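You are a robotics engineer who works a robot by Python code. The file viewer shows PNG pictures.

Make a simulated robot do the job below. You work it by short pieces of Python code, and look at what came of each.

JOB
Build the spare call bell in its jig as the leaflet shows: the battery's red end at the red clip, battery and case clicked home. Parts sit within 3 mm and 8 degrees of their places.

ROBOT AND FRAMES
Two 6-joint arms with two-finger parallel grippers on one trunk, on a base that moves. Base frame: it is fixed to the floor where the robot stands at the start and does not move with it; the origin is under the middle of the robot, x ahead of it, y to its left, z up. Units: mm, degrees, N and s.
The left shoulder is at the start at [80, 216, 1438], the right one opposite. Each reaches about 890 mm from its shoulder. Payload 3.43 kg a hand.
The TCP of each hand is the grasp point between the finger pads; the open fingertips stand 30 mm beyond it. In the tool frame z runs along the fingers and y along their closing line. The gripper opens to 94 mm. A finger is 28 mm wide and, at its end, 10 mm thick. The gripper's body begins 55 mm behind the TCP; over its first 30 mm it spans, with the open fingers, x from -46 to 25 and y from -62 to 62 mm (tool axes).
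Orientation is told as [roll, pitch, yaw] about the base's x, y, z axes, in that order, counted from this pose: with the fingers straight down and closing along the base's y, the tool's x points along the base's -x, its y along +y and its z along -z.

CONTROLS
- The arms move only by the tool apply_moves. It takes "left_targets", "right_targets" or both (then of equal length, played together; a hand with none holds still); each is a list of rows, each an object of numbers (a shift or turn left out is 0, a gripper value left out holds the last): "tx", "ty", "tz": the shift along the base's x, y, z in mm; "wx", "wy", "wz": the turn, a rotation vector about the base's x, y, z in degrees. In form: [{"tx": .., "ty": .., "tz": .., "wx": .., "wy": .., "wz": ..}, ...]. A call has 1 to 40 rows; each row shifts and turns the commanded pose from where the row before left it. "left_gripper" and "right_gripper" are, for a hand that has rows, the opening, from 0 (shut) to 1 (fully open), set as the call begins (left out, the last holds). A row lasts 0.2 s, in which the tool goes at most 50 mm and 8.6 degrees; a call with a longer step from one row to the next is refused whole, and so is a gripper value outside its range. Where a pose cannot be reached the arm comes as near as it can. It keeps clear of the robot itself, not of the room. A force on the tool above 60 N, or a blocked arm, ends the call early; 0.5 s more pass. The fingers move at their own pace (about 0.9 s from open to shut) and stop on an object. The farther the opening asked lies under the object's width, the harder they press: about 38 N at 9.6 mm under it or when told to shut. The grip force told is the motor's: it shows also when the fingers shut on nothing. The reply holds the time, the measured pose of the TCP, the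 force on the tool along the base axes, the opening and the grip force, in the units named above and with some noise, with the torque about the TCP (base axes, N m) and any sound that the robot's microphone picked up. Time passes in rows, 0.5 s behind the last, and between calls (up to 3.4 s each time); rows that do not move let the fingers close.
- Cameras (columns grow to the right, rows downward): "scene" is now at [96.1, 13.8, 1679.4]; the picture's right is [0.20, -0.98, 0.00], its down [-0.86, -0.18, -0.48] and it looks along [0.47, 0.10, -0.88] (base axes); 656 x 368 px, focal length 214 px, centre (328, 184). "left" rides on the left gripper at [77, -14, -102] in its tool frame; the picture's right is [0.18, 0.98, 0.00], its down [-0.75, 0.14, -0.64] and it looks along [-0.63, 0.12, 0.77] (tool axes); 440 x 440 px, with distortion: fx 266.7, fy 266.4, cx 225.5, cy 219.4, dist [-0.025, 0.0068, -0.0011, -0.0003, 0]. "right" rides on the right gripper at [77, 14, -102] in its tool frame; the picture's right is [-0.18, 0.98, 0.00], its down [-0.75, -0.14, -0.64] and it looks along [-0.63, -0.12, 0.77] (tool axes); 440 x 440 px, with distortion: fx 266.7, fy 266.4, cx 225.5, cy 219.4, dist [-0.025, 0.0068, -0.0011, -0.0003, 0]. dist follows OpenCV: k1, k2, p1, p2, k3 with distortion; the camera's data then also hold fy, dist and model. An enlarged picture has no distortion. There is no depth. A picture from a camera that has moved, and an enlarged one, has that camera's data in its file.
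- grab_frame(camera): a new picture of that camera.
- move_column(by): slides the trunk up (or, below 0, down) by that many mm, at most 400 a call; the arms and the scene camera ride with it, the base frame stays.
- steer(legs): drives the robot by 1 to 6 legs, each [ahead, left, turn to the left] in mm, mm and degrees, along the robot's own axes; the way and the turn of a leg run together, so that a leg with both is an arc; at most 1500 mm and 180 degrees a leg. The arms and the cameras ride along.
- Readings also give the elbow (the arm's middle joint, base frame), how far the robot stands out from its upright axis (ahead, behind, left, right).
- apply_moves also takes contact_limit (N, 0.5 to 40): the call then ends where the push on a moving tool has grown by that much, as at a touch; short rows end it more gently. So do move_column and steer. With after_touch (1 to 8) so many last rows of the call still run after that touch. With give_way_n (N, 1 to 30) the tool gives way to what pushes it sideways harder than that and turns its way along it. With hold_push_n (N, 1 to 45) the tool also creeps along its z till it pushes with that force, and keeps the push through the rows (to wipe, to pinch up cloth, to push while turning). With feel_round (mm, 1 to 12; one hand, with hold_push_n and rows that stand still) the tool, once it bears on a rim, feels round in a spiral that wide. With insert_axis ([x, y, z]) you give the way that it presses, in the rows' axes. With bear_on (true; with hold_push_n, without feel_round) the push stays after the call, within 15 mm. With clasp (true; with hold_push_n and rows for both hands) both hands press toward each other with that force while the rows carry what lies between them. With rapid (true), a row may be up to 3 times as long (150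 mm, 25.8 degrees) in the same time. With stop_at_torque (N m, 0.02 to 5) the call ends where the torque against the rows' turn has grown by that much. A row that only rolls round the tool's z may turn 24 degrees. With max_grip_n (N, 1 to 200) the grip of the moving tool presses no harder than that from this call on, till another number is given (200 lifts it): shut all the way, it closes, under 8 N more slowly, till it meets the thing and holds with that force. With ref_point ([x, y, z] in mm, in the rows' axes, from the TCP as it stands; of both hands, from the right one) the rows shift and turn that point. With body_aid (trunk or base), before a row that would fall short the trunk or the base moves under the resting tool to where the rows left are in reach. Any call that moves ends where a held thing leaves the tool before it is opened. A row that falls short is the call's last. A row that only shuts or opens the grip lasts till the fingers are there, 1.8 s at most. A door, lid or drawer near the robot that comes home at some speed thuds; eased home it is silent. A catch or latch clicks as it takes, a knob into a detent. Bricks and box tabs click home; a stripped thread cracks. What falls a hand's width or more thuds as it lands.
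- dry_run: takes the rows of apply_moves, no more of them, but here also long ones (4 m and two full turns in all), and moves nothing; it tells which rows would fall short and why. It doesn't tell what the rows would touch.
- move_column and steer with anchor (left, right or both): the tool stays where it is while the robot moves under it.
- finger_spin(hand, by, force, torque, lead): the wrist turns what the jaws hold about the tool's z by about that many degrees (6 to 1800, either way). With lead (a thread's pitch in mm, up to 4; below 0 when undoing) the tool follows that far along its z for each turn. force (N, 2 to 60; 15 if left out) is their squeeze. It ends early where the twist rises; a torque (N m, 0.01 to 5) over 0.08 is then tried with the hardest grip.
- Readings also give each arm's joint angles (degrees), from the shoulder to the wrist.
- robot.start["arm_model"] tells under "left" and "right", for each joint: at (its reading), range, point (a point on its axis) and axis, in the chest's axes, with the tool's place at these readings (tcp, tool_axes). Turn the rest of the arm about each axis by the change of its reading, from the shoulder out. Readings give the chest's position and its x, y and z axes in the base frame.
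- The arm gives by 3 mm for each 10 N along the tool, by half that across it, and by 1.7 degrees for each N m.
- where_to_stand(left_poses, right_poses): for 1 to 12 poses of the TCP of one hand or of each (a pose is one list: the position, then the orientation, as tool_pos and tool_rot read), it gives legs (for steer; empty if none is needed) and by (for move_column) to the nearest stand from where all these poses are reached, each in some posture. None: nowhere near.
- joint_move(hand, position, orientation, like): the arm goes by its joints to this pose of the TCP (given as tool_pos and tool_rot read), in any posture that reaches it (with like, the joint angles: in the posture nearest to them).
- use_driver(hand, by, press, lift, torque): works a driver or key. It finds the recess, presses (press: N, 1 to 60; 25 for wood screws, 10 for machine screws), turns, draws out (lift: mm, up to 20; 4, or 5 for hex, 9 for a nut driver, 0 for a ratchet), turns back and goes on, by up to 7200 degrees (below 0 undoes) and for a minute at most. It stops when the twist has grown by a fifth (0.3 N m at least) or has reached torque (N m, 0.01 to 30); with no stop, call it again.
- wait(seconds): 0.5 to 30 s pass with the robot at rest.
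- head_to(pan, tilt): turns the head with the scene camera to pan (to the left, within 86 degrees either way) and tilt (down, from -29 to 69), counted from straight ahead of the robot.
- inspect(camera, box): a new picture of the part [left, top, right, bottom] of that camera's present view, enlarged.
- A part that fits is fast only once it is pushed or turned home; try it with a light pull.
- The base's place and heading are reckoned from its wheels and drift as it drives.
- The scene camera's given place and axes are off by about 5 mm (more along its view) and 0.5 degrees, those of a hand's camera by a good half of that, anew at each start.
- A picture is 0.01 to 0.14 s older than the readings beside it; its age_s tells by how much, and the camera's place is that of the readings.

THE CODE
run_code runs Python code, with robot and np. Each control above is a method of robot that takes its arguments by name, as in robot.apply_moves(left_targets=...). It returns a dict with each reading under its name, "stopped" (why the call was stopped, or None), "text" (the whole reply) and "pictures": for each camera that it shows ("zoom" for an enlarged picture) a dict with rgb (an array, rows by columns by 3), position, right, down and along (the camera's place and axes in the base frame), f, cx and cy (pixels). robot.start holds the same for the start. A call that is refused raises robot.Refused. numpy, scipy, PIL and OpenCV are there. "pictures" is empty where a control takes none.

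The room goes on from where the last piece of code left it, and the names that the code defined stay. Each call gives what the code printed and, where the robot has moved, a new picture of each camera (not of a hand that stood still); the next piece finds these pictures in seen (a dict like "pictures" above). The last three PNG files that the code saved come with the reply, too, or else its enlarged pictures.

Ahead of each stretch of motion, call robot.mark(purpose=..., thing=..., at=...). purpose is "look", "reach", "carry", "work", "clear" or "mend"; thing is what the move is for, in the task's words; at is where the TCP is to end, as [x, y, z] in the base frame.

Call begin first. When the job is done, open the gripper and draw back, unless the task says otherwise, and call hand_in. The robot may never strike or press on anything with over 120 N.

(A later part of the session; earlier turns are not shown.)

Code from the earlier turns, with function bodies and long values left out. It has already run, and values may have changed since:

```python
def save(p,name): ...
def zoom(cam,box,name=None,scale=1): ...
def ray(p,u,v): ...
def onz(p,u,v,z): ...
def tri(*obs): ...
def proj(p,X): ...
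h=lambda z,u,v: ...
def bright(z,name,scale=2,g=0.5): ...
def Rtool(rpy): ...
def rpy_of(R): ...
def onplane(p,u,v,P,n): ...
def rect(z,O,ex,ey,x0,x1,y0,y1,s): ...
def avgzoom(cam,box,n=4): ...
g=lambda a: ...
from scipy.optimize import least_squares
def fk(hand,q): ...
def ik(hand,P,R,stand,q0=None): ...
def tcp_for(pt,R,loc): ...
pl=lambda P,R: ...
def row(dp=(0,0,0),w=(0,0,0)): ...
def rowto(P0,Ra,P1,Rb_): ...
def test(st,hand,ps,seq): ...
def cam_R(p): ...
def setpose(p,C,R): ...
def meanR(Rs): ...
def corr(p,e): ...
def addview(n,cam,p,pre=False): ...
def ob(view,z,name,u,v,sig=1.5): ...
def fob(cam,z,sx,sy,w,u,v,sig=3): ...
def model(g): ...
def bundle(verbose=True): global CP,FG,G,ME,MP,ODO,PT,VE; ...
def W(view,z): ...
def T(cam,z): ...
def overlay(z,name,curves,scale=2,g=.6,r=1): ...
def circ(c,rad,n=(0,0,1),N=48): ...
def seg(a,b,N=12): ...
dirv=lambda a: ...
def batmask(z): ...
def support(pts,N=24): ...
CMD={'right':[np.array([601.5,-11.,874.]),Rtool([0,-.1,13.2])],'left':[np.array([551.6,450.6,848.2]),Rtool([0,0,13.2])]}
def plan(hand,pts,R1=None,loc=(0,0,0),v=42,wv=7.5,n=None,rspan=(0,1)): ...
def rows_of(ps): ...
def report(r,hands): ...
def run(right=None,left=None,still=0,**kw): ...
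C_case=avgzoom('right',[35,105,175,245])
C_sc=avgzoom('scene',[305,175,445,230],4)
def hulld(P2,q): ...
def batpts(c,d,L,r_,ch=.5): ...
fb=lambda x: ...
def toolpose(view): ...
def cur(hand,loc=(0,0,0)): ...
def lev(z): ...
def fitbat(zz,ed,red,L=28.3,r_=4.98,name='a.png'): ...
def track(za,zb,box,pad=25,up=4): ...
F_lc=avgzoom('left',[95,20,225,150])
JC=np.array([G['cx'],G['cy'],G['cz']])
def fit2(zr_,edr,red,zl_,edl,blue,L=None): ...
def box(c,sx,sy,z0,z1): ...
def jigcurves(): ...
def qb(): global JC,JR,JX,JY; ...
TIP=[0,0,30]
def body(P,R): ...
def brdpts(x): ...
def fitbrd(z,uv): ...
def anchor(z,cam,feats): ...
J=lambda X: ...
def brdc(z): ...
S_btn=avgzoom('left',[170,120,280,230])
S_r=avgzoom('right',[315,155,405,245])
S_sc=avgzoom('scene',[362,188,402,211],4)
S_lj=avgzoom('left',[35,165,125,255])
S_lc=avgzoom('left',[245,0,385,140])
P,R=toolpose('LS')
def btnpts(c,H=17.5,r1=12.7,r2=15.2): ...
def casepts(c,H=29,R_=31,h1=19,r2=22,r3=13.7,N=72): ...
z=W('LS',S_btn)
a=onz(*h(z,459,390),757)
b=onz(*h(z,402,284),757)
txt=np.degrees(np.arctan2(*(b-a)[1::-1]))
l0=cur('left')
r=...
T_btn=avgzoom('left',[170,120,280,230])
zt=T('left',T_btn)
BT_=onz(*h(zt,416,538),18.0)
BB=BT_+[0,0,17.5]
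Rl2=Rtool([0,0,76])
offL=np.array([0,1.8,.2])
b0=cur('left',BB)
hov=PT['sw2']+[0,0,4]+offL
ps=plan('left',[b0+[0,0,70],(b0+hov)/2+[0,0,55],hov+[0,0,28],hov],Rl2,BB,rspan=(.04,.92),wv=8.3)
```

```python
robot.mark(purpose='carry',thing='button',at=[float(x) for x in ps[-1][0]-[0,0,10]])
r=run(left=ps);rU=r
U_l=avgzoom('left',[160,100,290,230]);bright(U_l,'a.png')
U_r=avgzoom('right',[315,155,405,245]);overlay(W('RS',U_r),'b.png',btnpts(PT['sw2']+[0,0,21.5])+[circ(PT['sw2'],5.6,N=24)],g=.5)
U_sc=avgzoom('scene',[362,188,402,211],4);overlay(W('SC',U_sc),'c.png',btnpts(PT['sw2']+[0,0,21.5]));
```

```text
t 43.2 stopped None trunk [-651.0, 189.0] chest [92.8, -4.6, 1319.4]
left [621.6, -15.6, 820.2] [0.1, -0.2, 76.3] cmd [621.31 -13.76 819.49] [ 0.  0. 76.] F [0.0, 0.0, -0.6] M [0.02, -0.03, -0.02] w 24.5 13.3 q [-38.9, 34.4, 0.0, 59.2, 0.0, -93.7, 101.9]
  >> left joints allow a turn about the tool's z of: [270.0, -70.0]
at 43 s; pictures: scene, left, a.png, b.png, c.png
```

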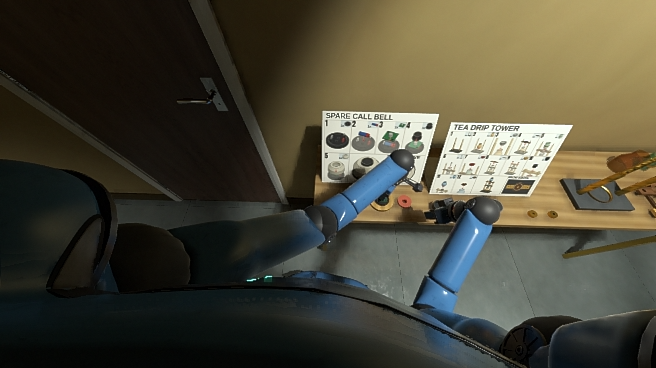

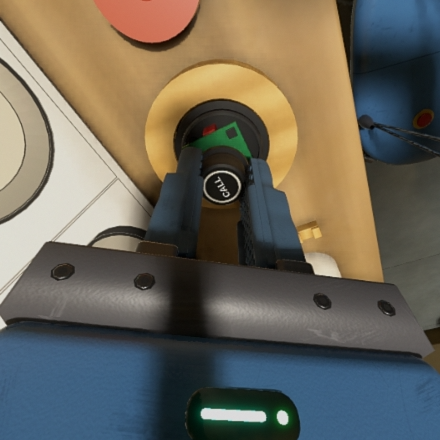

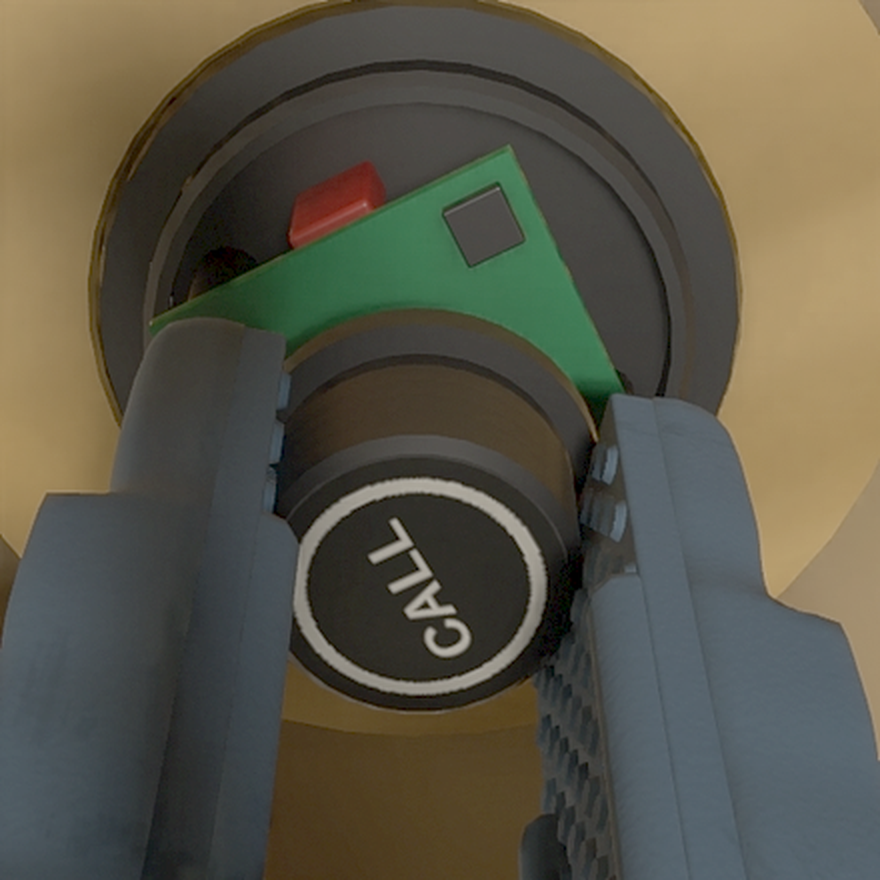

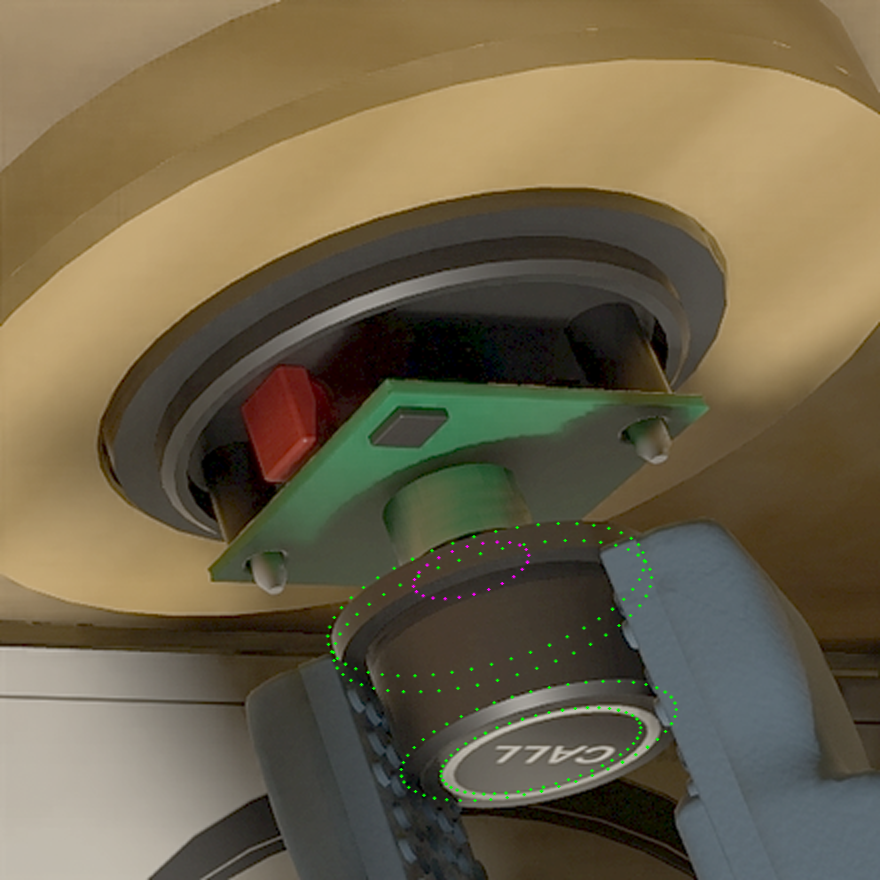

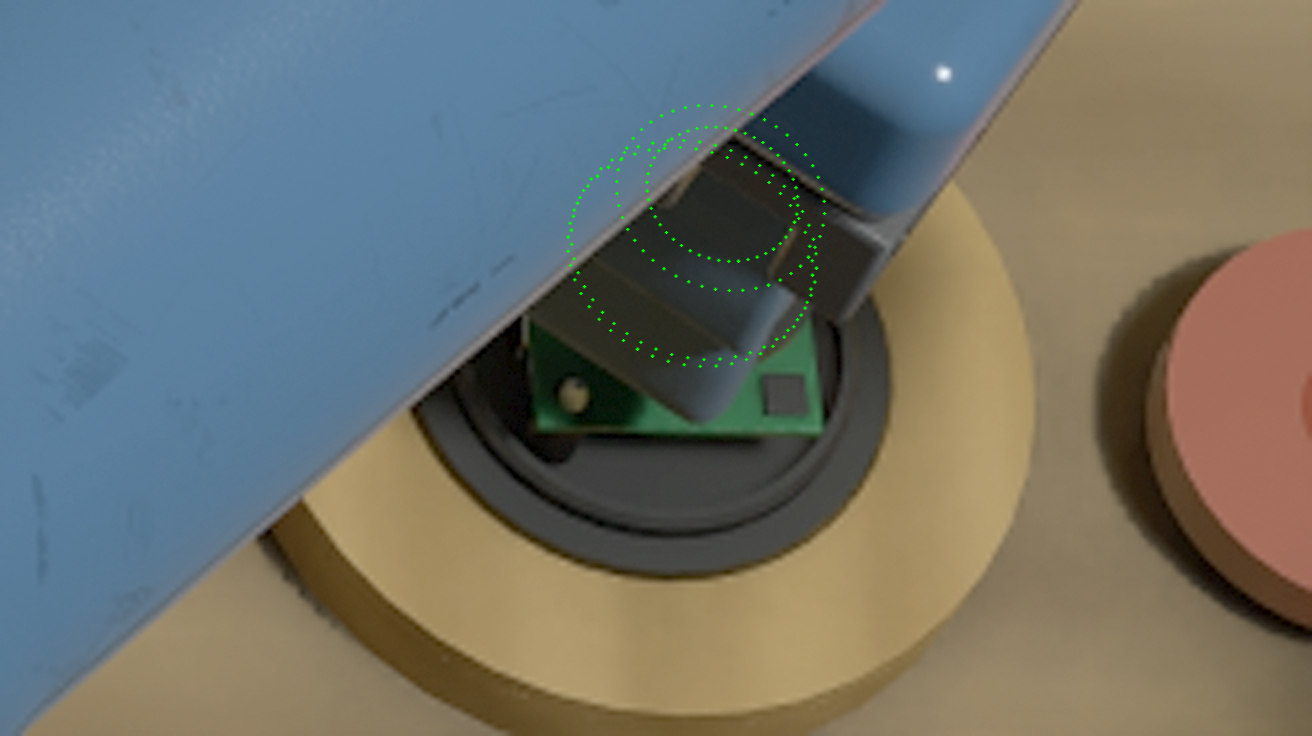

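```python
aR=anchor(U_r,'right',[('pinN2',(658,459)),('pinF2',(276,591)),('b0',(709,406)),('b2',(393,389)),('b3',(214,580))])
aL=anchor(U_l,'left',[('b2',(510,151)),('b3',(148,327))])
X,e=tri(h(aR,550,755),h(aL,420,590));print(X-PT['sw2'],e)
Cl,Rml=MP['left'];Rt=cam_R(aL)@Rml.T;Pt=aL['position']-Rt@Cl
print(onz(*h(T('left',U_l),420,590),18.),Pt+Rt@BT_-PT['sw2'],Pt+Rt@BB-PT['sw2'],rpy_of(Rt))
overlay(aR,'a.png',btnpts(X),g=.5);overlay(aL,'b.png',btnpts(X),g=.5);
```

```text
right [ 0.1  -0.76 -0.38  0.04  0.03 -0.06] 1.19
left [ 1.32  0.15  0.7  -0.01  0.05 -0.01] 0.69
[-0.84 -0.67 22.88] [0.018000806079096973, 0.01800080607893153]
[-0.    0.08 18.  ] [-0.75  0.46 21.3 ] [-0.81  0.47  3.8 ] [ 0.18  0.02 76.3 ]
at 43 s; pictures: a.png, b.png
```

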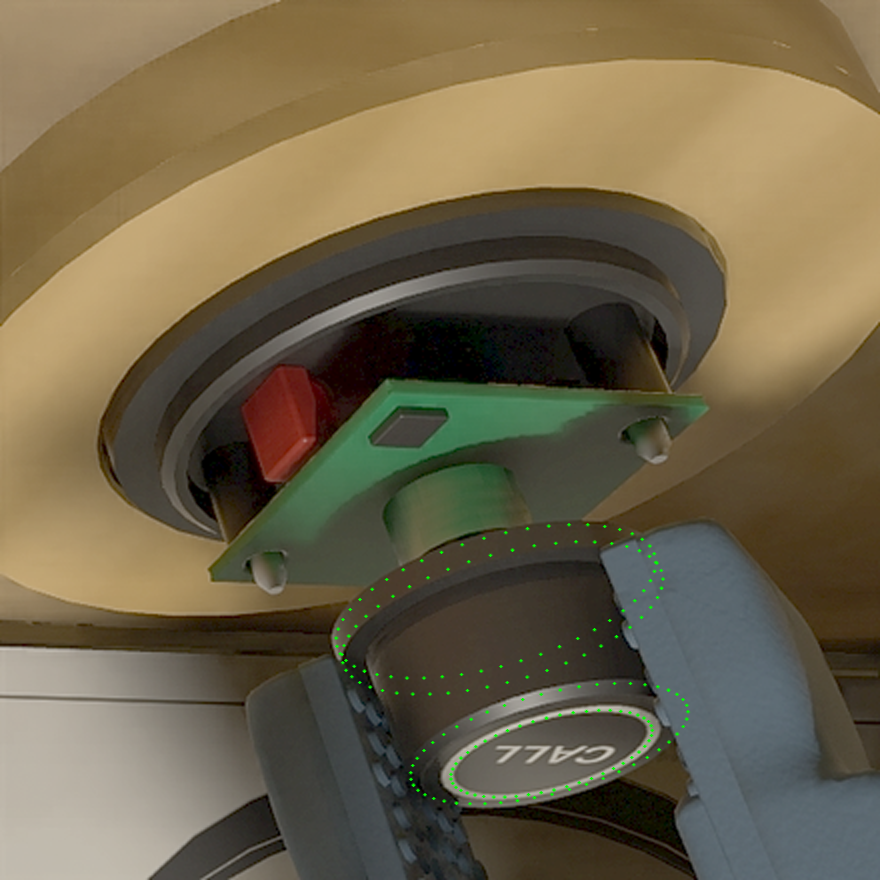

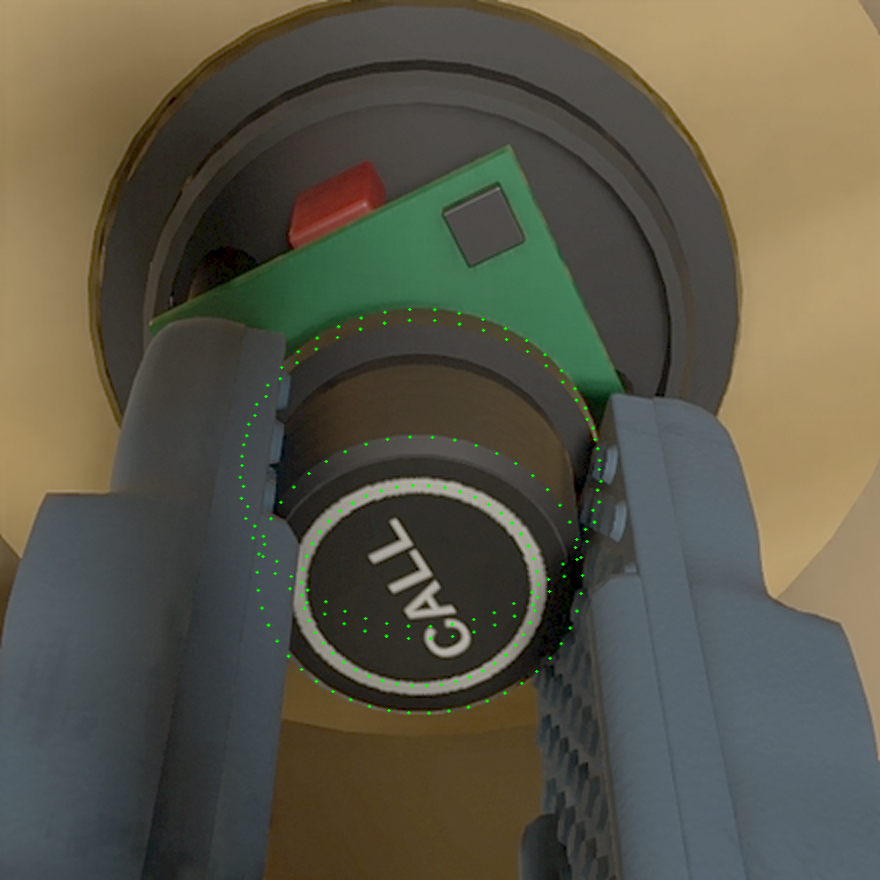

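```python
l0=cur('left');d=np.array([.6,.3,0])
ps=[(l0,Rl2)]+[(l0+d+[0,0,-dz],Rl2) for dz in (2.5,5,7,8.8,10.3,11.6,12.8)]
r=run(left=ps,contact_limit=3)
V_l=avgzoom('left',[160,100,290,230]);bright(V_l,'a.png')
V_r=avgzoom('right',[315,155,405,245]);overlay(setpose(V_r,aR['position'],cam_R(aR)),'b.png',btnpts(PT['sw2']+[0,0,12.5]),g=.5);
```

```text
t 45.1 stopped stopped in row 7 (left hand): the force on the tool changed by as much as was asked; the commanded pose now lies on the row's line, as far along as the tool got trunk [-651.0, 189.0] chest [92.7, -4.6, 1319.3]
left [623.5, -14.0, 810.2] [0.1, -0.2, 76.2] cmd [623.5 -14.  810.2] [ 0.  0. 76.] F [-0.5, 0.6, 0.5] M [-0.02, -0.04, -0.01] w 24.5 13.3 q [-38.7, 34.7, 0.0, 57.0, -0.1, -91.8, 101.7]
  >> left joints allow a turn about the tool's z of: [270.0, -70.0]
  >> stopped in row 7 (left hand): the force on the tool changed by as much as was asked; the commanded pose now lies on the row's line, as far along as the tool got
at 45 s; pictures: scene, left, a.png, b.png
```

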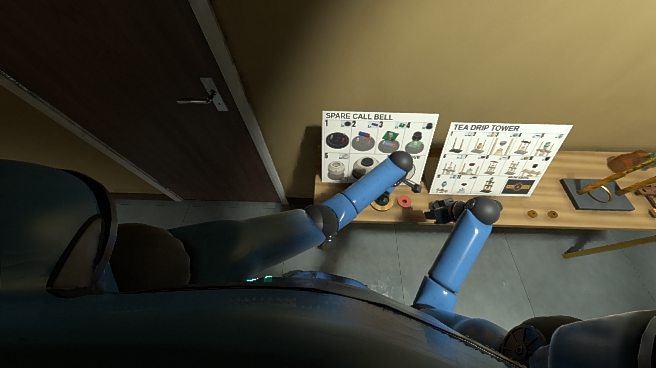

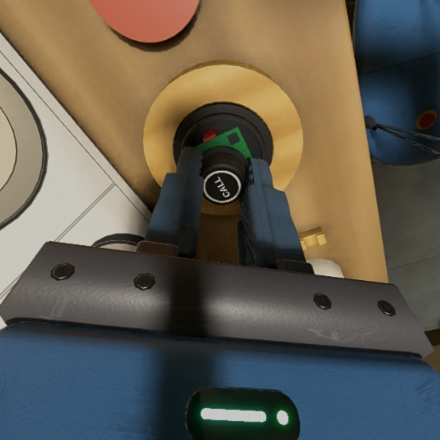

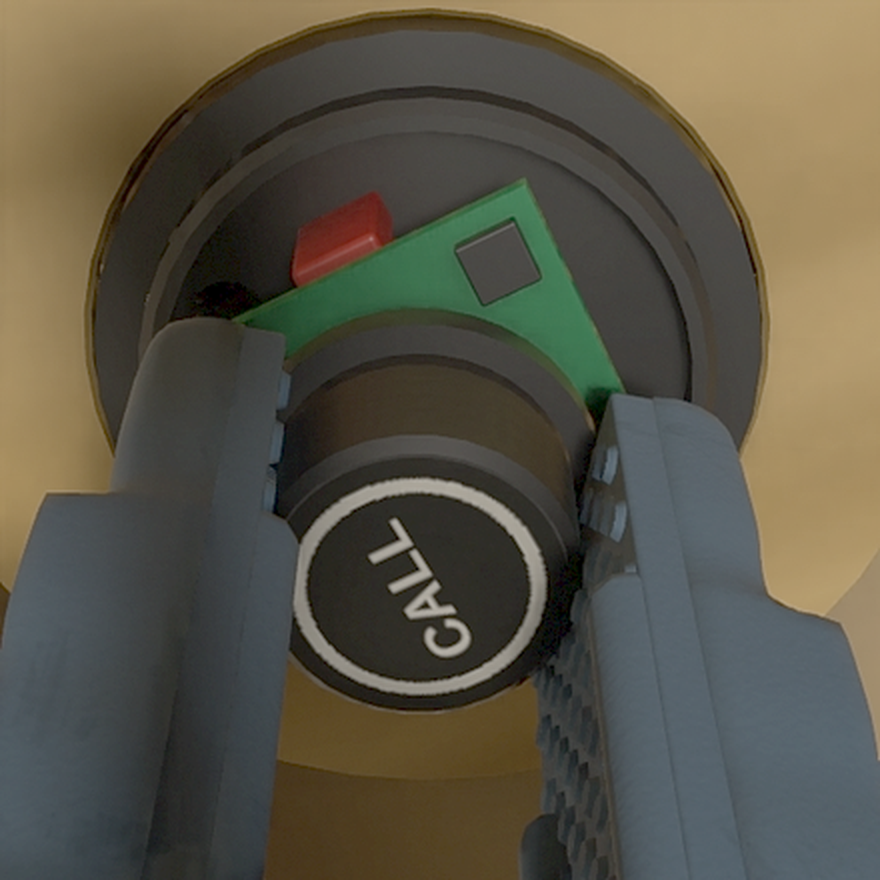

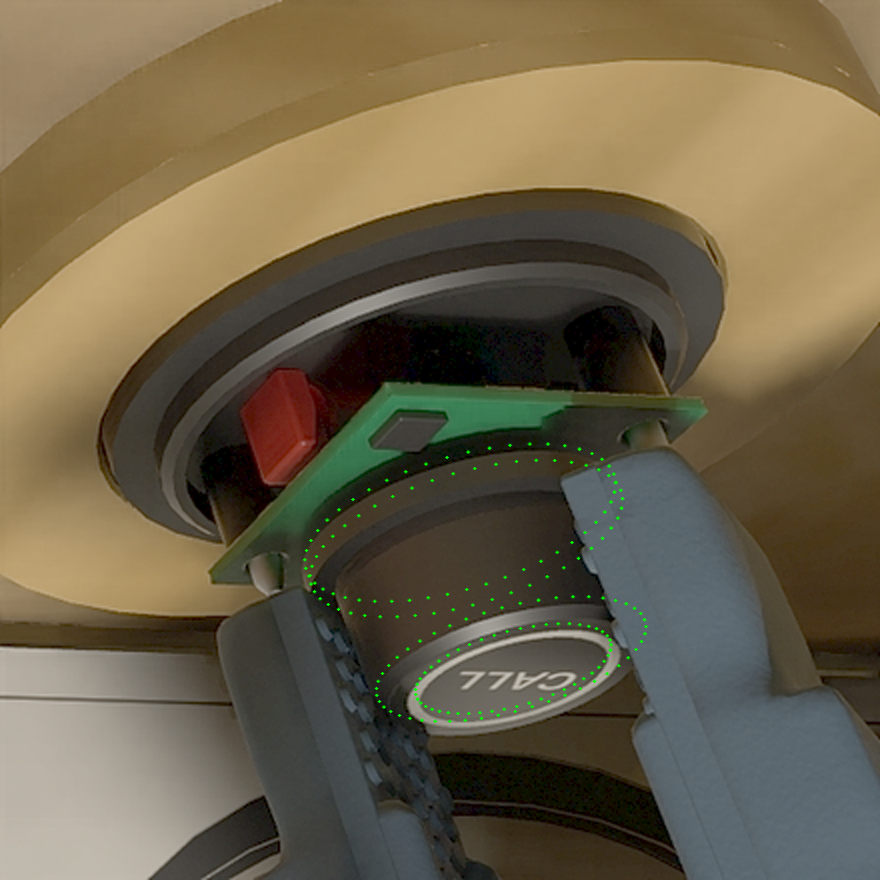

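```python
zs=W('SC',C_sc)
for uv in [(454,372),(481,372),(482,424),(455,424)]:
    X=onz(*h(zs,*uv),751)-PT['case'];print(np.hypot(*X[:2]).round(),np.degrees(np.arctan2(X[1],X[0])).round())
CMD['left'][0]=np.array([621.9,-13.5,809.7])
robot.mark(purpose='clear',thing='button',at=[622.,-14.,845.])
r=run(left=[CMD['left'],CMD['left']],left_gripper=0.4)
l0=cur('left');Rl3=Rtool([0,0,40])
hov=PT['case']+[0,0,30+6]+offL
ps=plan('left',[l0+[0,0,40],l0+[0,0,45],hov+[0,0,45],hov],Rl3,rspan=(.2,.95),n=10)
print(np.array([P for P,R in ps]).round())
robot.mark(purpose='reach',thing='case',at=[float(hov[0]),float(hov[1]),773.])
r=run(left=ps,left_gripper=0.8)
W_l=avgzoom('left',[120,70,330,280]);bright(W_l,'a.png',2,.7)
W_r=avgzoom('right',[315,155,405,245]);bright(W_r,'b.png')
W_sc=avgzoom('scene',[362,188,402,211],4);bright(W_sc,'c.png',2,.6)
```

```text
57.0 -69.0
68.0 -68.0
73.0 -88.0
62.0 -92.0
t 45.9 stopped None trunk [-651.0, 189.0] chest [92.9, -4.6, 1319.3]
left [622.5, -16.0, 810.1] [0.1, -0.2, 76.2] cmd [621.9 -13.5 809.7] [ 0.  0. 76.] F [0.2, -0.2, -0.1] M [-0.02, 0.03, 0.01] w 37.5 0.1 q [-38.8, 34.6, 0.0, 57.2, -0.1, -91.8, 101.8]
  >> left_mean force: [-0.05, 0.01, 0.39]
  >> right_mean force: [-0.1, 0.11, 0.2]
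  >> left joints allow a turn about the tool's z of: [270.0, -70.0]
[[622. -14. 810.]
 [622. -13. 818.]
 [621. -12. 828.]
 [618.  -6. 838.]
 [610.   8. 844.]
 [596.  34. 846.]
 [577.  67. 843.]
 [559.  99. 836.]
 [546. 124. 825.]
 [539. 136. 813.]
 [538. 138. 804.]]
t 48.3 stopped None trunk [-651.0, 189.0] chest [92.8, -4.6, 1319.4]
left [537.0, 138.1, 805.1] [0.0, 0.0, 40.2] cmd [537.83 137.9  804.19] [ 0.  0. 40.] F [0.4, 0.0, 0.1] M [0.01, 0.0, -0.03] w 75.8 0.0 q [-24.9, 11.3, 0.0, 92.2, 0.0, -103.6, 51.8]
  >> left joints allow a turn about the tool's z of: [220.0, -120.0]
at 48 s; pictures: scene, left, a.png, b.png, c.png
```

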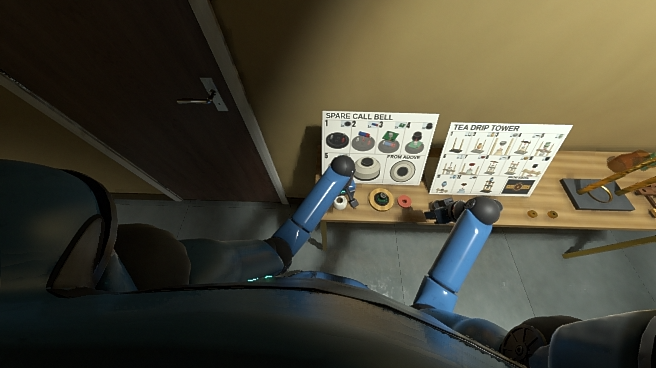

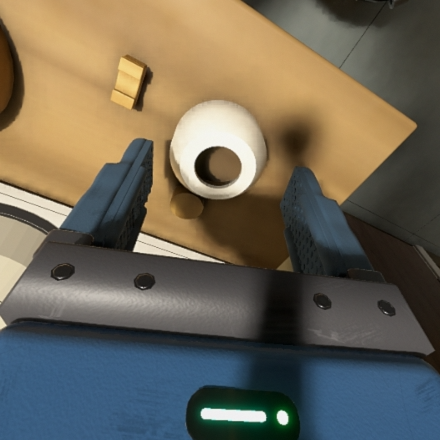

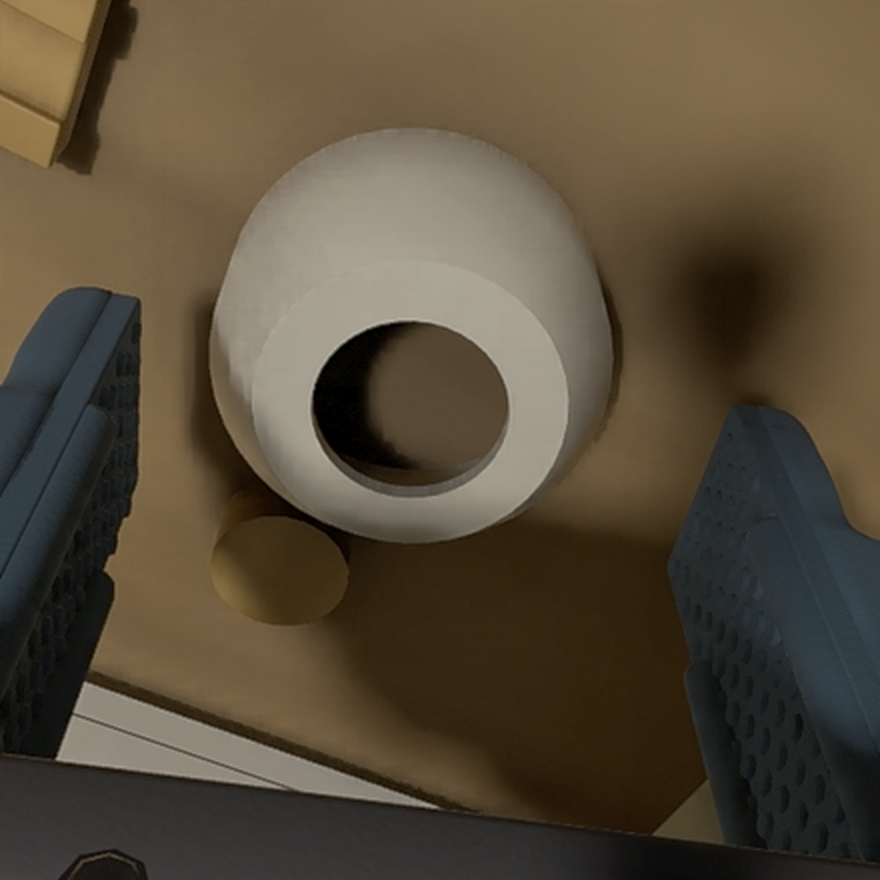

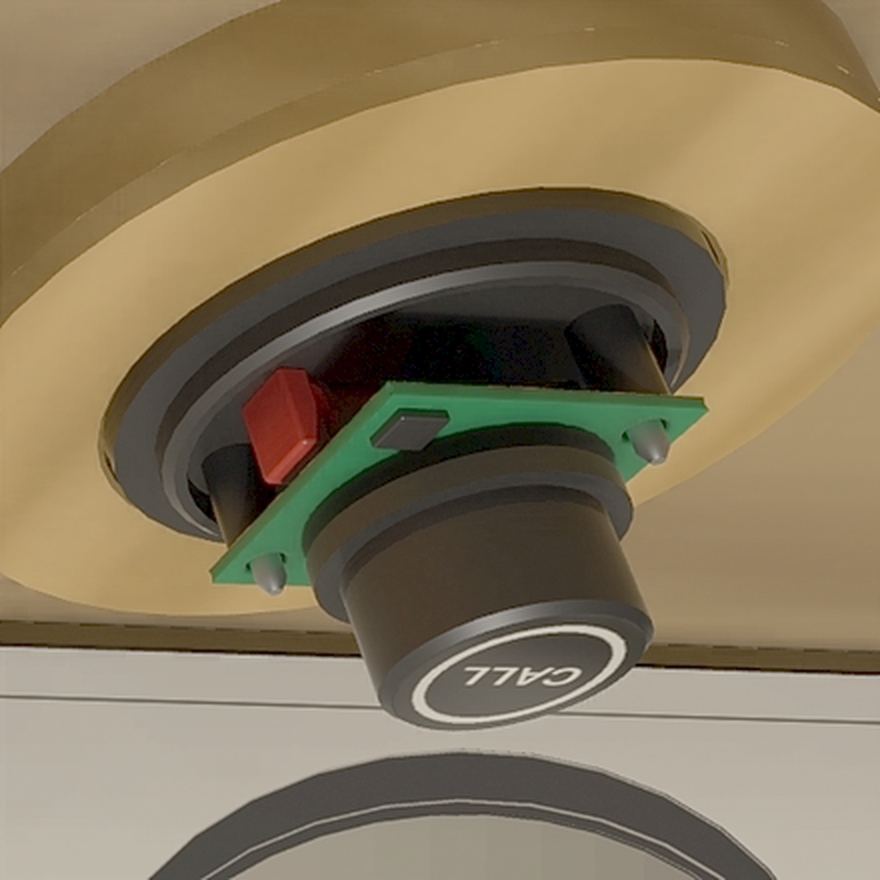

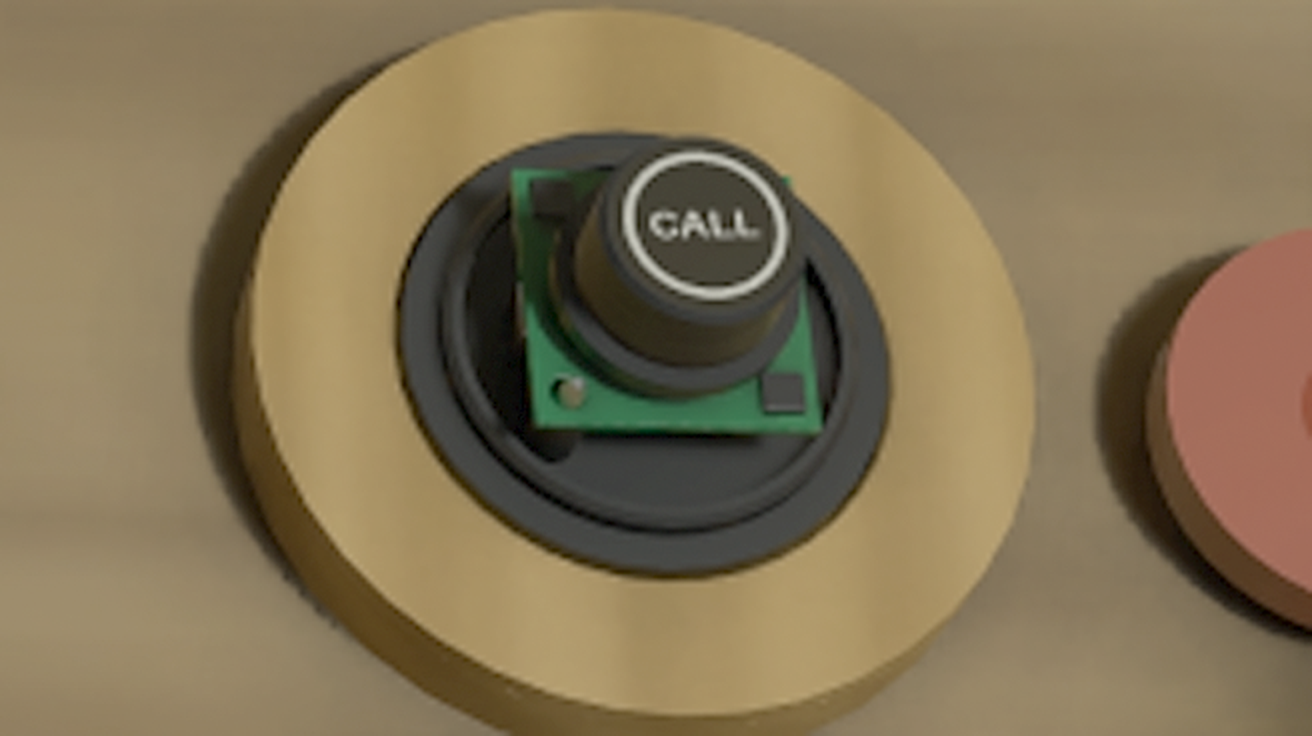

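```python
def fitcirc(z,ed,zplane):
    P_=np.array([onz(*h(z,*e),zplane) for e in ed])[:,:2]
    so=least_squares(lambda x:np.linalg.norm(P_-x[:2],axis=1)-x[2],[*P_.mean(0),10]);return so.x,np.abs(so.fun).max()
edc=[(311,405),(340,345),(410,320),(480,346),(510,412),(480,472),(412,497),(342,470)]
zt=T('left',W_l);x,e=fitcirc(zt,edc,36.5);print(x,e);uvc=proj(zt,[x[0],x[1],36.5])[0]*2;print(uvc)
addview('LW','left',W_l);ob('LW',W_l,'case',*uvc,1.5);ob('LW',W_l,'cyl',280,572,2)
fob('left',W_l,1,-1,75.5,141,297,1.5);fob('left',W_l,1,1,75.5,733,403,1.5)
qb();P,R=toolpose('LW');dC=PT['case']-(P+R@TIP);print(P,rpy_of(R),dC,CMD['left'][0]-P)
aR=anchor(W_r,'right',[('pinN2',(658,461)),('pinF2',(276,592)),('b0',(709,408)),('b2',(394,391)),('b3',(215,582))])
aS=anchor(W_sc,'scene',[('b0',(534,427)),('b2',(822,431)),('b3',(791,177))])
BTOP,e=tri(h(aR,520,676),h(aS,706,224));print(BTOP,BTOP-PT['sw2'],e,BTOP-(PT['pinN2']+PT['pinF2'])/2)
```

```text
[ 0.54 -2.57 13.85] 0.10836192858033122
[410.78 413.19]
cost 68.42894233608104 121 17
{'cx': (621.81, 0.43), 'cy': (-15.79, 0.43), 'cz': (757.23, 0.63), 'yaw': (-66.88, 0.19), 'px': (13.48, 0.07), 'py': (13.57, 0.06), 'hpin': (17.77, 0.24), 'hpost': (12.0, 0.23), 'xc': (16.29, 0.07), 'hc': (10.02, 0.24), 'yg': (6.7, 0.05), 'hg': (4.45, 0.24)}
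[537.11 138.23 804.56] [ 0.08  0.06 40.2 ] [ 1.13 -2.28 -6.53] [ 0.72 -0.33 -0.38]
right [-0.15 -0.82 -0.49  0.04  0.03 -0.07] 1.18
scene [ 0.17 -0.18  0.52  0.02 -0.    0.03] 1.64
[621.04 -15.58 793.29] [-0.45 -0.06 13.38] [0.16559554458256598, 0.1655955445826516] [ 0.09  0.25 17.98]
at 48 s; pictures: none, as the robot has not moved
```

```python
l0=cur('left');d=np.array([1.0,-1.8,0])
r=run(left=plan('left',[l0+d+[0,0,-12],l0+d+[0,0,-29.5]],n=4),contact_limit=6)
if not r['stopped']:
    r=run(left=[CMD['left'],CMD['left']],left_gripper=0,max_grip_n=35)
X_l=avgzoom('left',[140,100,310,270]);bright(X_l,'a.png',2,.7)
```

```text
t 49.9 stopped None trunk [-651.0, 189.0] chest [92.8, -4.6, 1319.4]
left [540.8, 135.7, 775.2] [0.1, 0.0, 40.2] cmd [538.83 136.1  774.69] [ 0.  0. 40.] F [-0.3, 0.9, -0.5] M [0.0, -0.01, 0.0] w 75.8 0.0 q [-25.2, 11.4, 0.0, 86.6, 0.0, -98.1, 52.1]
  >> left joints allow a turn about the tool's z of: [220.0, -120.0]
t 51.1 stopped None trunk [-651.0, 189.0] chest [92.8, -4.6, 1319.4]
left [540.9, 135.5, 775.0] [0.1, 0.0, 40.2] cmd [538.83 136.1  774.69] [ 0.  0. 40.] F [-0.6, 0.1, -0.4] M [0.01, -0.01, 0.02] w 58.0 38.2 q [-25.2, 11.5, 0.0, 86.5, 0.0, -98.1, 52.2]
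  >> left_mean force: [0.11, -0.13, 0.01]
  >> right_mean force: [-0.07, 0.28, -0.07]
  >> left joints allow a turn about the tool's z of: [220.0, -120.0]
at 51 s; pictures: scene, left, a.png
```

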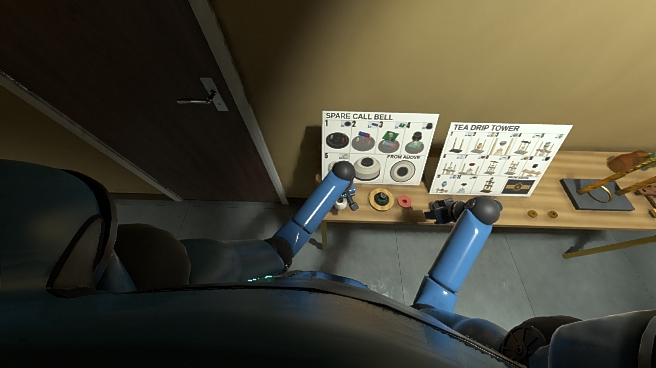

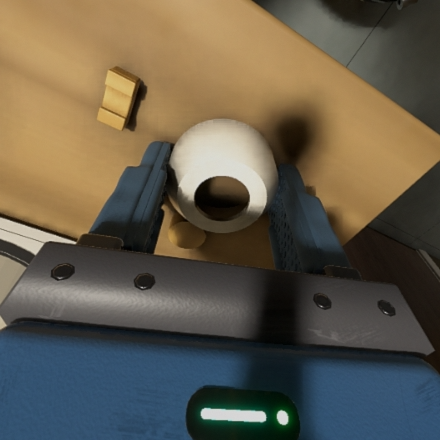

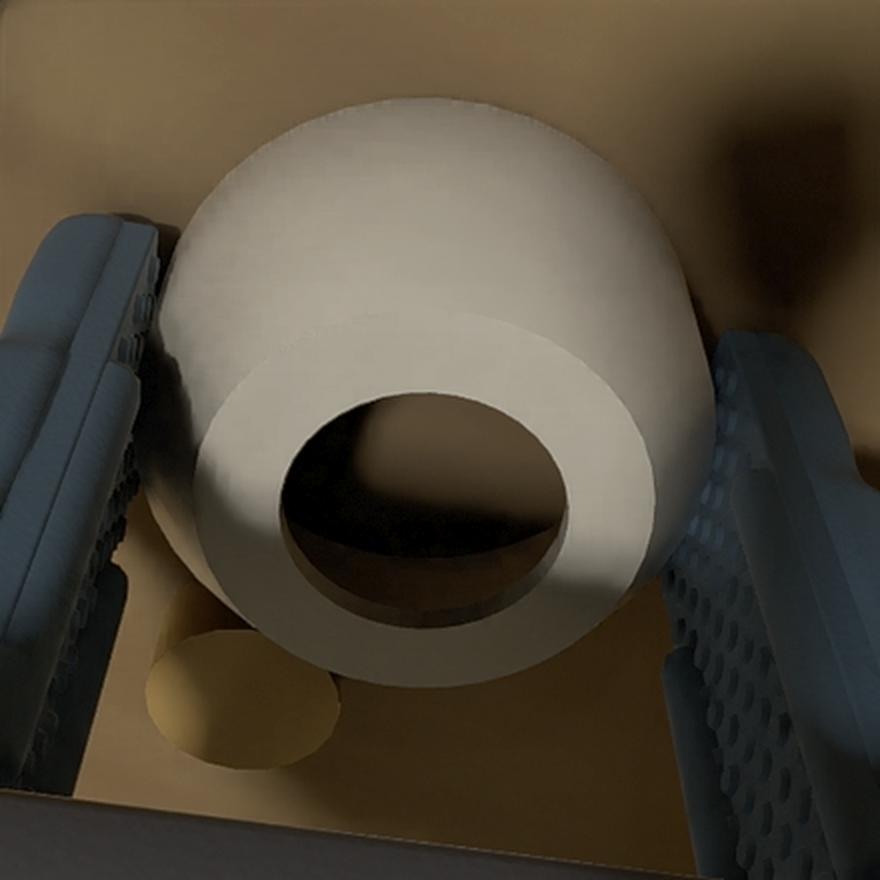

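```python
zt=T('left',X_l);x,e=fitcirc(zt,[(280,508),(322,427),(424,392),(527,427),(568,513),(527,595),(424,628),(322,592)],7.0);print(x,e)
CT=np.array([x[0],x[1],7.]);CB=CT+[0,0,29]
AX=(PT['pinN2']+PT['pinF2'])/2;AX[2]=JC[2]
offL=np.array([0,1.5,-.3])
b0=cur('left',CB);hov=AX+[0,0,21]+offL
ps=plan('left',[b0+[0,0,75],(b0+hov)/2+[0,0,75],hov+[0,0,55],hov+[0,0,45],hov],None,CB,n=13)
for P,R in ps: q=P+R@CB;print(q.round(),np.linalg.norm((q-hov)[:2]).round(1))
print(robot.dry_run(left_targets=rows_of(ps)+[row([0,0,-30])])['text'])
```

```text
[-0.5   0.27 14.  ] 0.10178076407057723
[539. 137. 739.] 171.7
[540. 136. 752.] 170.6
[542. 130. 770.] 164.7
[549. 119. 788.] 151.4
[559. 100. 804.] 130.1
[572.  76. 815.] 102.7
[586.  50. 822.] 73.2
[599.  26. 824.] 46.0
[609.   7. 822.] 24.7
[616.  -5. 816.] 10.7
[619. -11. 807.] 3.4
[621. -14. 796.] 0.7
[621. -14. 786.] 0.0
[621. -14. 778.] 0.0
every row is in reach
at 51 s; pictures: scene
```

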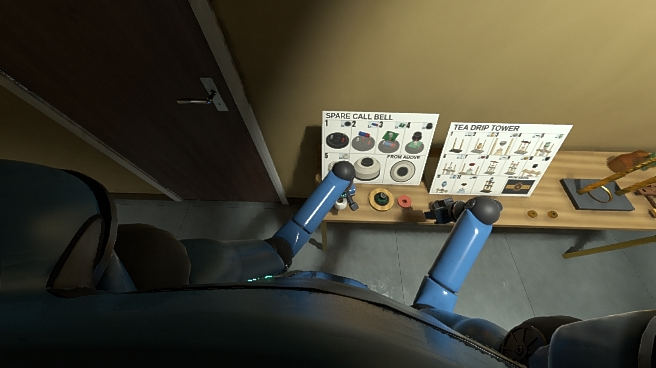

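```python
ps=plan('left',[b0+[0,0,72],(b0+hov)/2+[0,0,66],hov+[0,0,44],hov+[0,0,36],hov],None,CB,n=13)
robot.mark(purpose='carry',thing='case',at=[float(x) for x in ps[-1][0]-[0,0,21]])
r=run(left=ps)
Y_l=avgzoom('left',[130,70,320,260]);bright(Y_l,'a.png',2,.6)
Y_r=avgzoom('right',[312,150,412,250])
cp=lambda c:casepts(c,29,29.5,18,22,13.9)
overlay(setpose(Y_r,aR['position'],cam_R(aR)),'b.png',cp(AX+[0,0,50]),g=.5)
Y_sc=avgzoom('scene',[362,188,402,211],4);overlay(setpose(Y_sc,aS['position'],cam_R(aS)),'c.png',cp(AX+[0,0,50]));
```

```text
t 54.1 stopped None trunk [-651.0, 189.0] chest [92.9, -4.6, 1319.4]
left [621.3, -17.0, 813.3] [0.1, 0.0, 40.2] cmd [620.73 -14.85 813.93] [ 0.  0. 40.] F [0.1, -0.6, -1.0] M [0.0, 0.01, 0.02] w 58.0 37.7 q [-39.0, 34.7, 0.0, 57.8, 0.0, -92.6, 65.9]
  >> left joints allow a turn about the tool's z of: [230.0, -100.0]
at 54 s; pictures: scene, left, a.png, b.png, c.png
```

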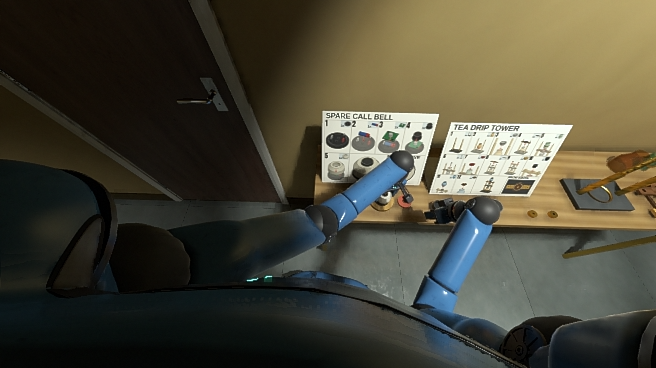

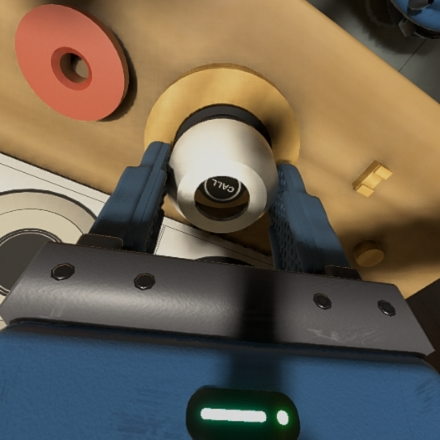

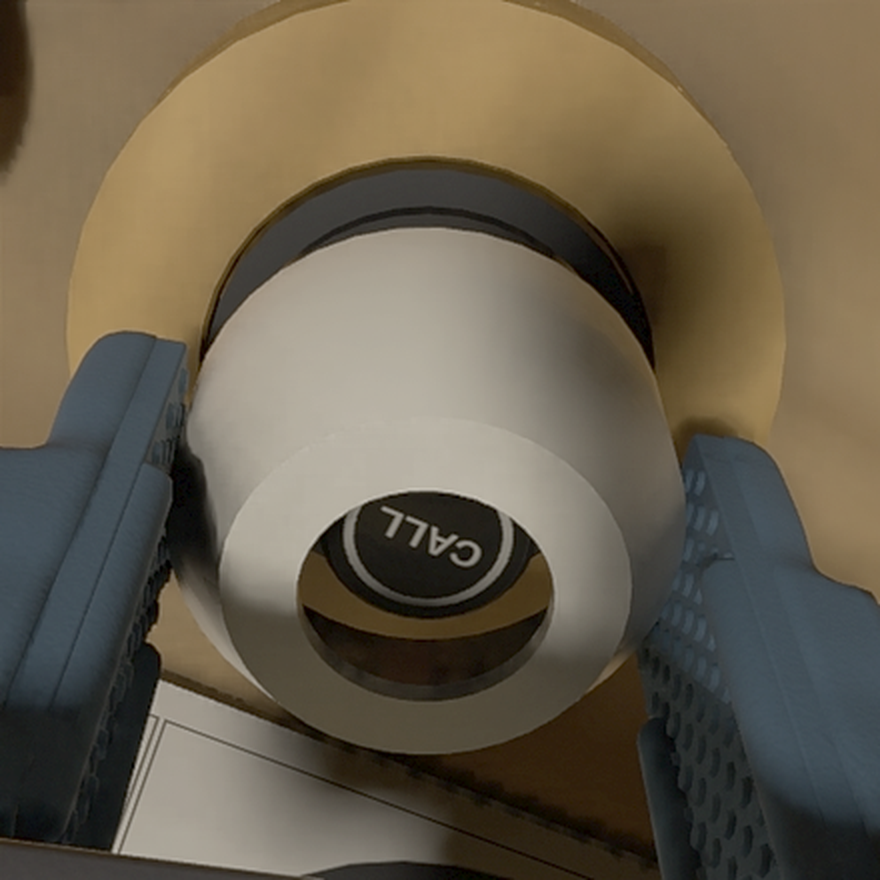

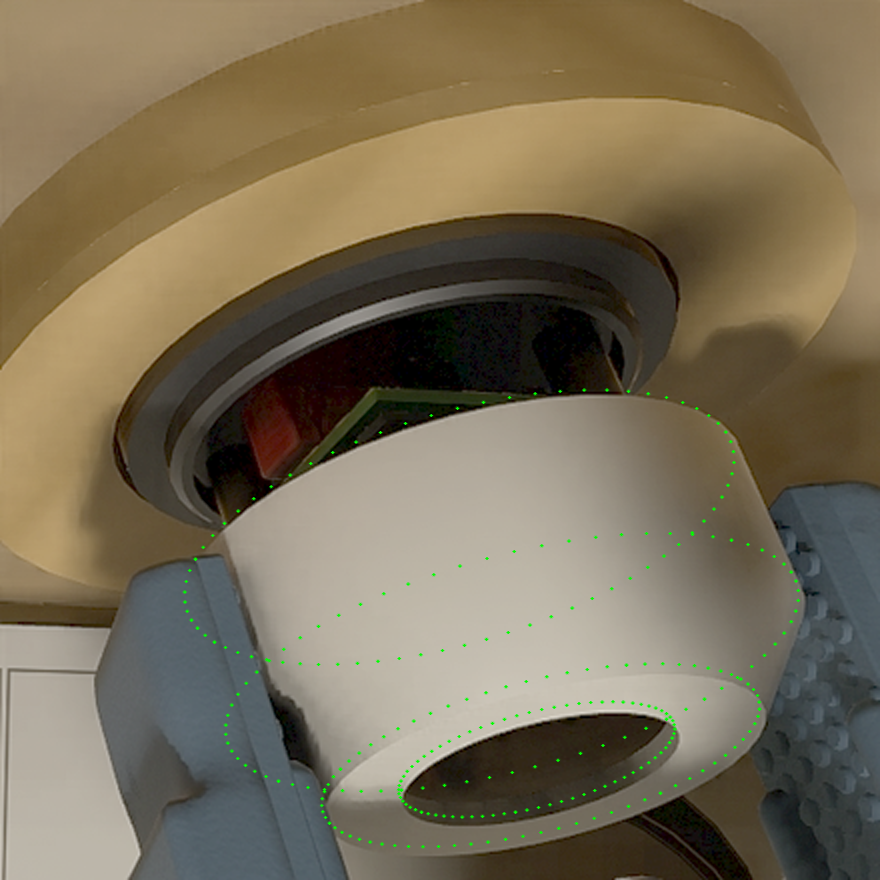

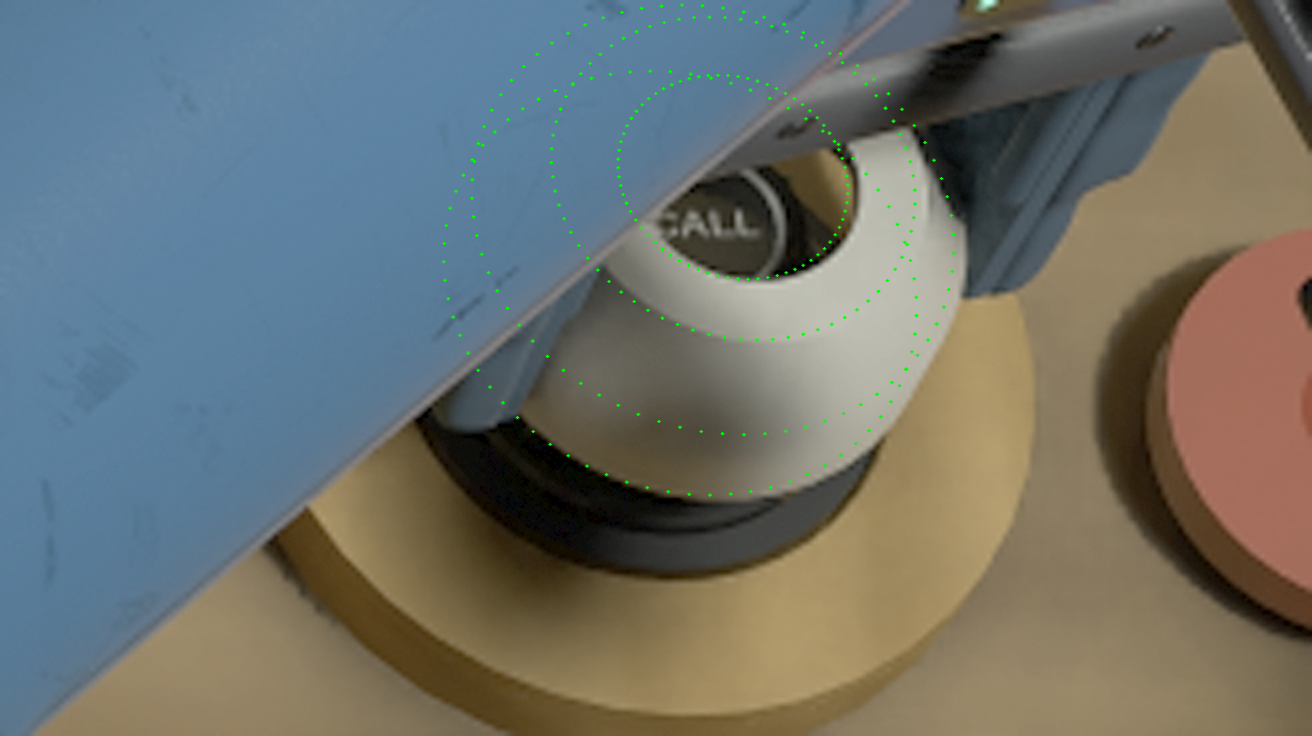

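```python
zt=T('left',Y_l)
x,e=fitcirc(zt,[(296,590),(335,518),(425,488),(517,519),(554,597),(517,670),(425,700),(335,668)],7.0);print('hole',x,e);uvh=proj(zt,[x[0],x[1],7])[0]*2
x,e=fitcirc(zt,[(348,535),(355,505),(372,582),(428,600),(485,582),(508,538),(503,515)],21.0);print('btn',x,e);uvb=proj(zt,[x[0],x[1],21])[0]*2
aL=anchor(Y_l,'left',[(BTOP,uvb)])
aR2=anchor(Y_r,'right',[('b2',(379,401))]);print(proj(setpose(Y_r,aR['position'],cam_R(aR)),PT['b2'])*2)
aR2=setpose(Y_r,aR['position'],cam_R(aR));aS2=setpose(Y_sc,aS['position'],cam_R(aS))
edR=np.array([(403,800),(440,760),(520,727),(610,713),(660,718),(679,737),(640,780),(560,812),(470,826),(425,820)])/2
edS=np.array([(858,190),(845,240),(810,272),(760,283),(700,268),(660,238)])/2
def f(c):
    P_=circ(c,14,N=180)
    return np.r_[hulld(proj(aR2,P_),edR),hulld(proj(aS2,P_),edS),2*(proj(aL,c)[0]-uvh/2)]
so=least_squares(f,AX+[0,0,50],diff_step=1e-5);print(so.x-AX,so.x-BTOP,so.fun)
```

```text
hole [-0.3   0.19 14.03] 0.10547498625857088
btn [-0.89  0.42  9.38] 0.167216532673935
left [ 2.37 -0.27 -0.01  0.01  0.06  0.01] 0.44
right [ 0.13 -1.17 -0.17  0.05  0.01 -0.03] 0.21
[[378.91 397.54]]
[-0.76 -1.25 51.75] [-0.86 -1.5  15.69] [-0.58 -0.97 -0.9  -1.22 -1.11 -1.7  -0.73 -0.48 -0.25 -0.72 -1.13 -0.53
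  0.28  0.14 -0.48 -0.77 -0.66  1.35]
at 54 s; pictures: none, as the robot has not moved
```

```python
l0=cur('left');d=np.array([.5,.7,0])
r=run(left=plan('left',[l0+d+[0,0,-4],l0+d+[0,0,-10],l0+d+[0,0,-15]],n=4),contact_limit=3)
def views(zc):
    global Z_l,Z_r,Z_sc
    Z_l=avgzoom('left',[130,70,320,260],2);bright(Z_l,'a.png',2,.6)
    Z_r=avgzoom('right',[312,150,412,250],3);overlay(setpose(Z_r,aR['position'],cam_R(aR)),'b.png',cp(AX+[0,0,zc]),g=.5)
    Z_sc=avgzoom('scene',[362,188,402,211],3);overlay(setpose(Z_sc,aS['position'],cam_R(aS)),'c.png',cp(AX+[0,0,zc]))
views(36.3)
```

```text
t 55.3 stopped None trunk [-651.0, 189.0] chest [92.9, -4.6, 1319.4]
left [621.2, -15.1, 799.9] [0.1, 0.0, 40.2] cmd [621.23 -14.15 798.93] [ 0.  0. 40.] F [0.7, 0.5, -0.6] M [-0.01, 0.01, 0.0] w 58.0 37.8 q [-38.8, 34.8, 0.0, 54.9, 0.0, -89.8, 65.8]
  >> left joints allow a turn about the tool's z of: [230.0, -100.0]
at 55 s; pictures: scene, left, a.png, b.png, c.png
```

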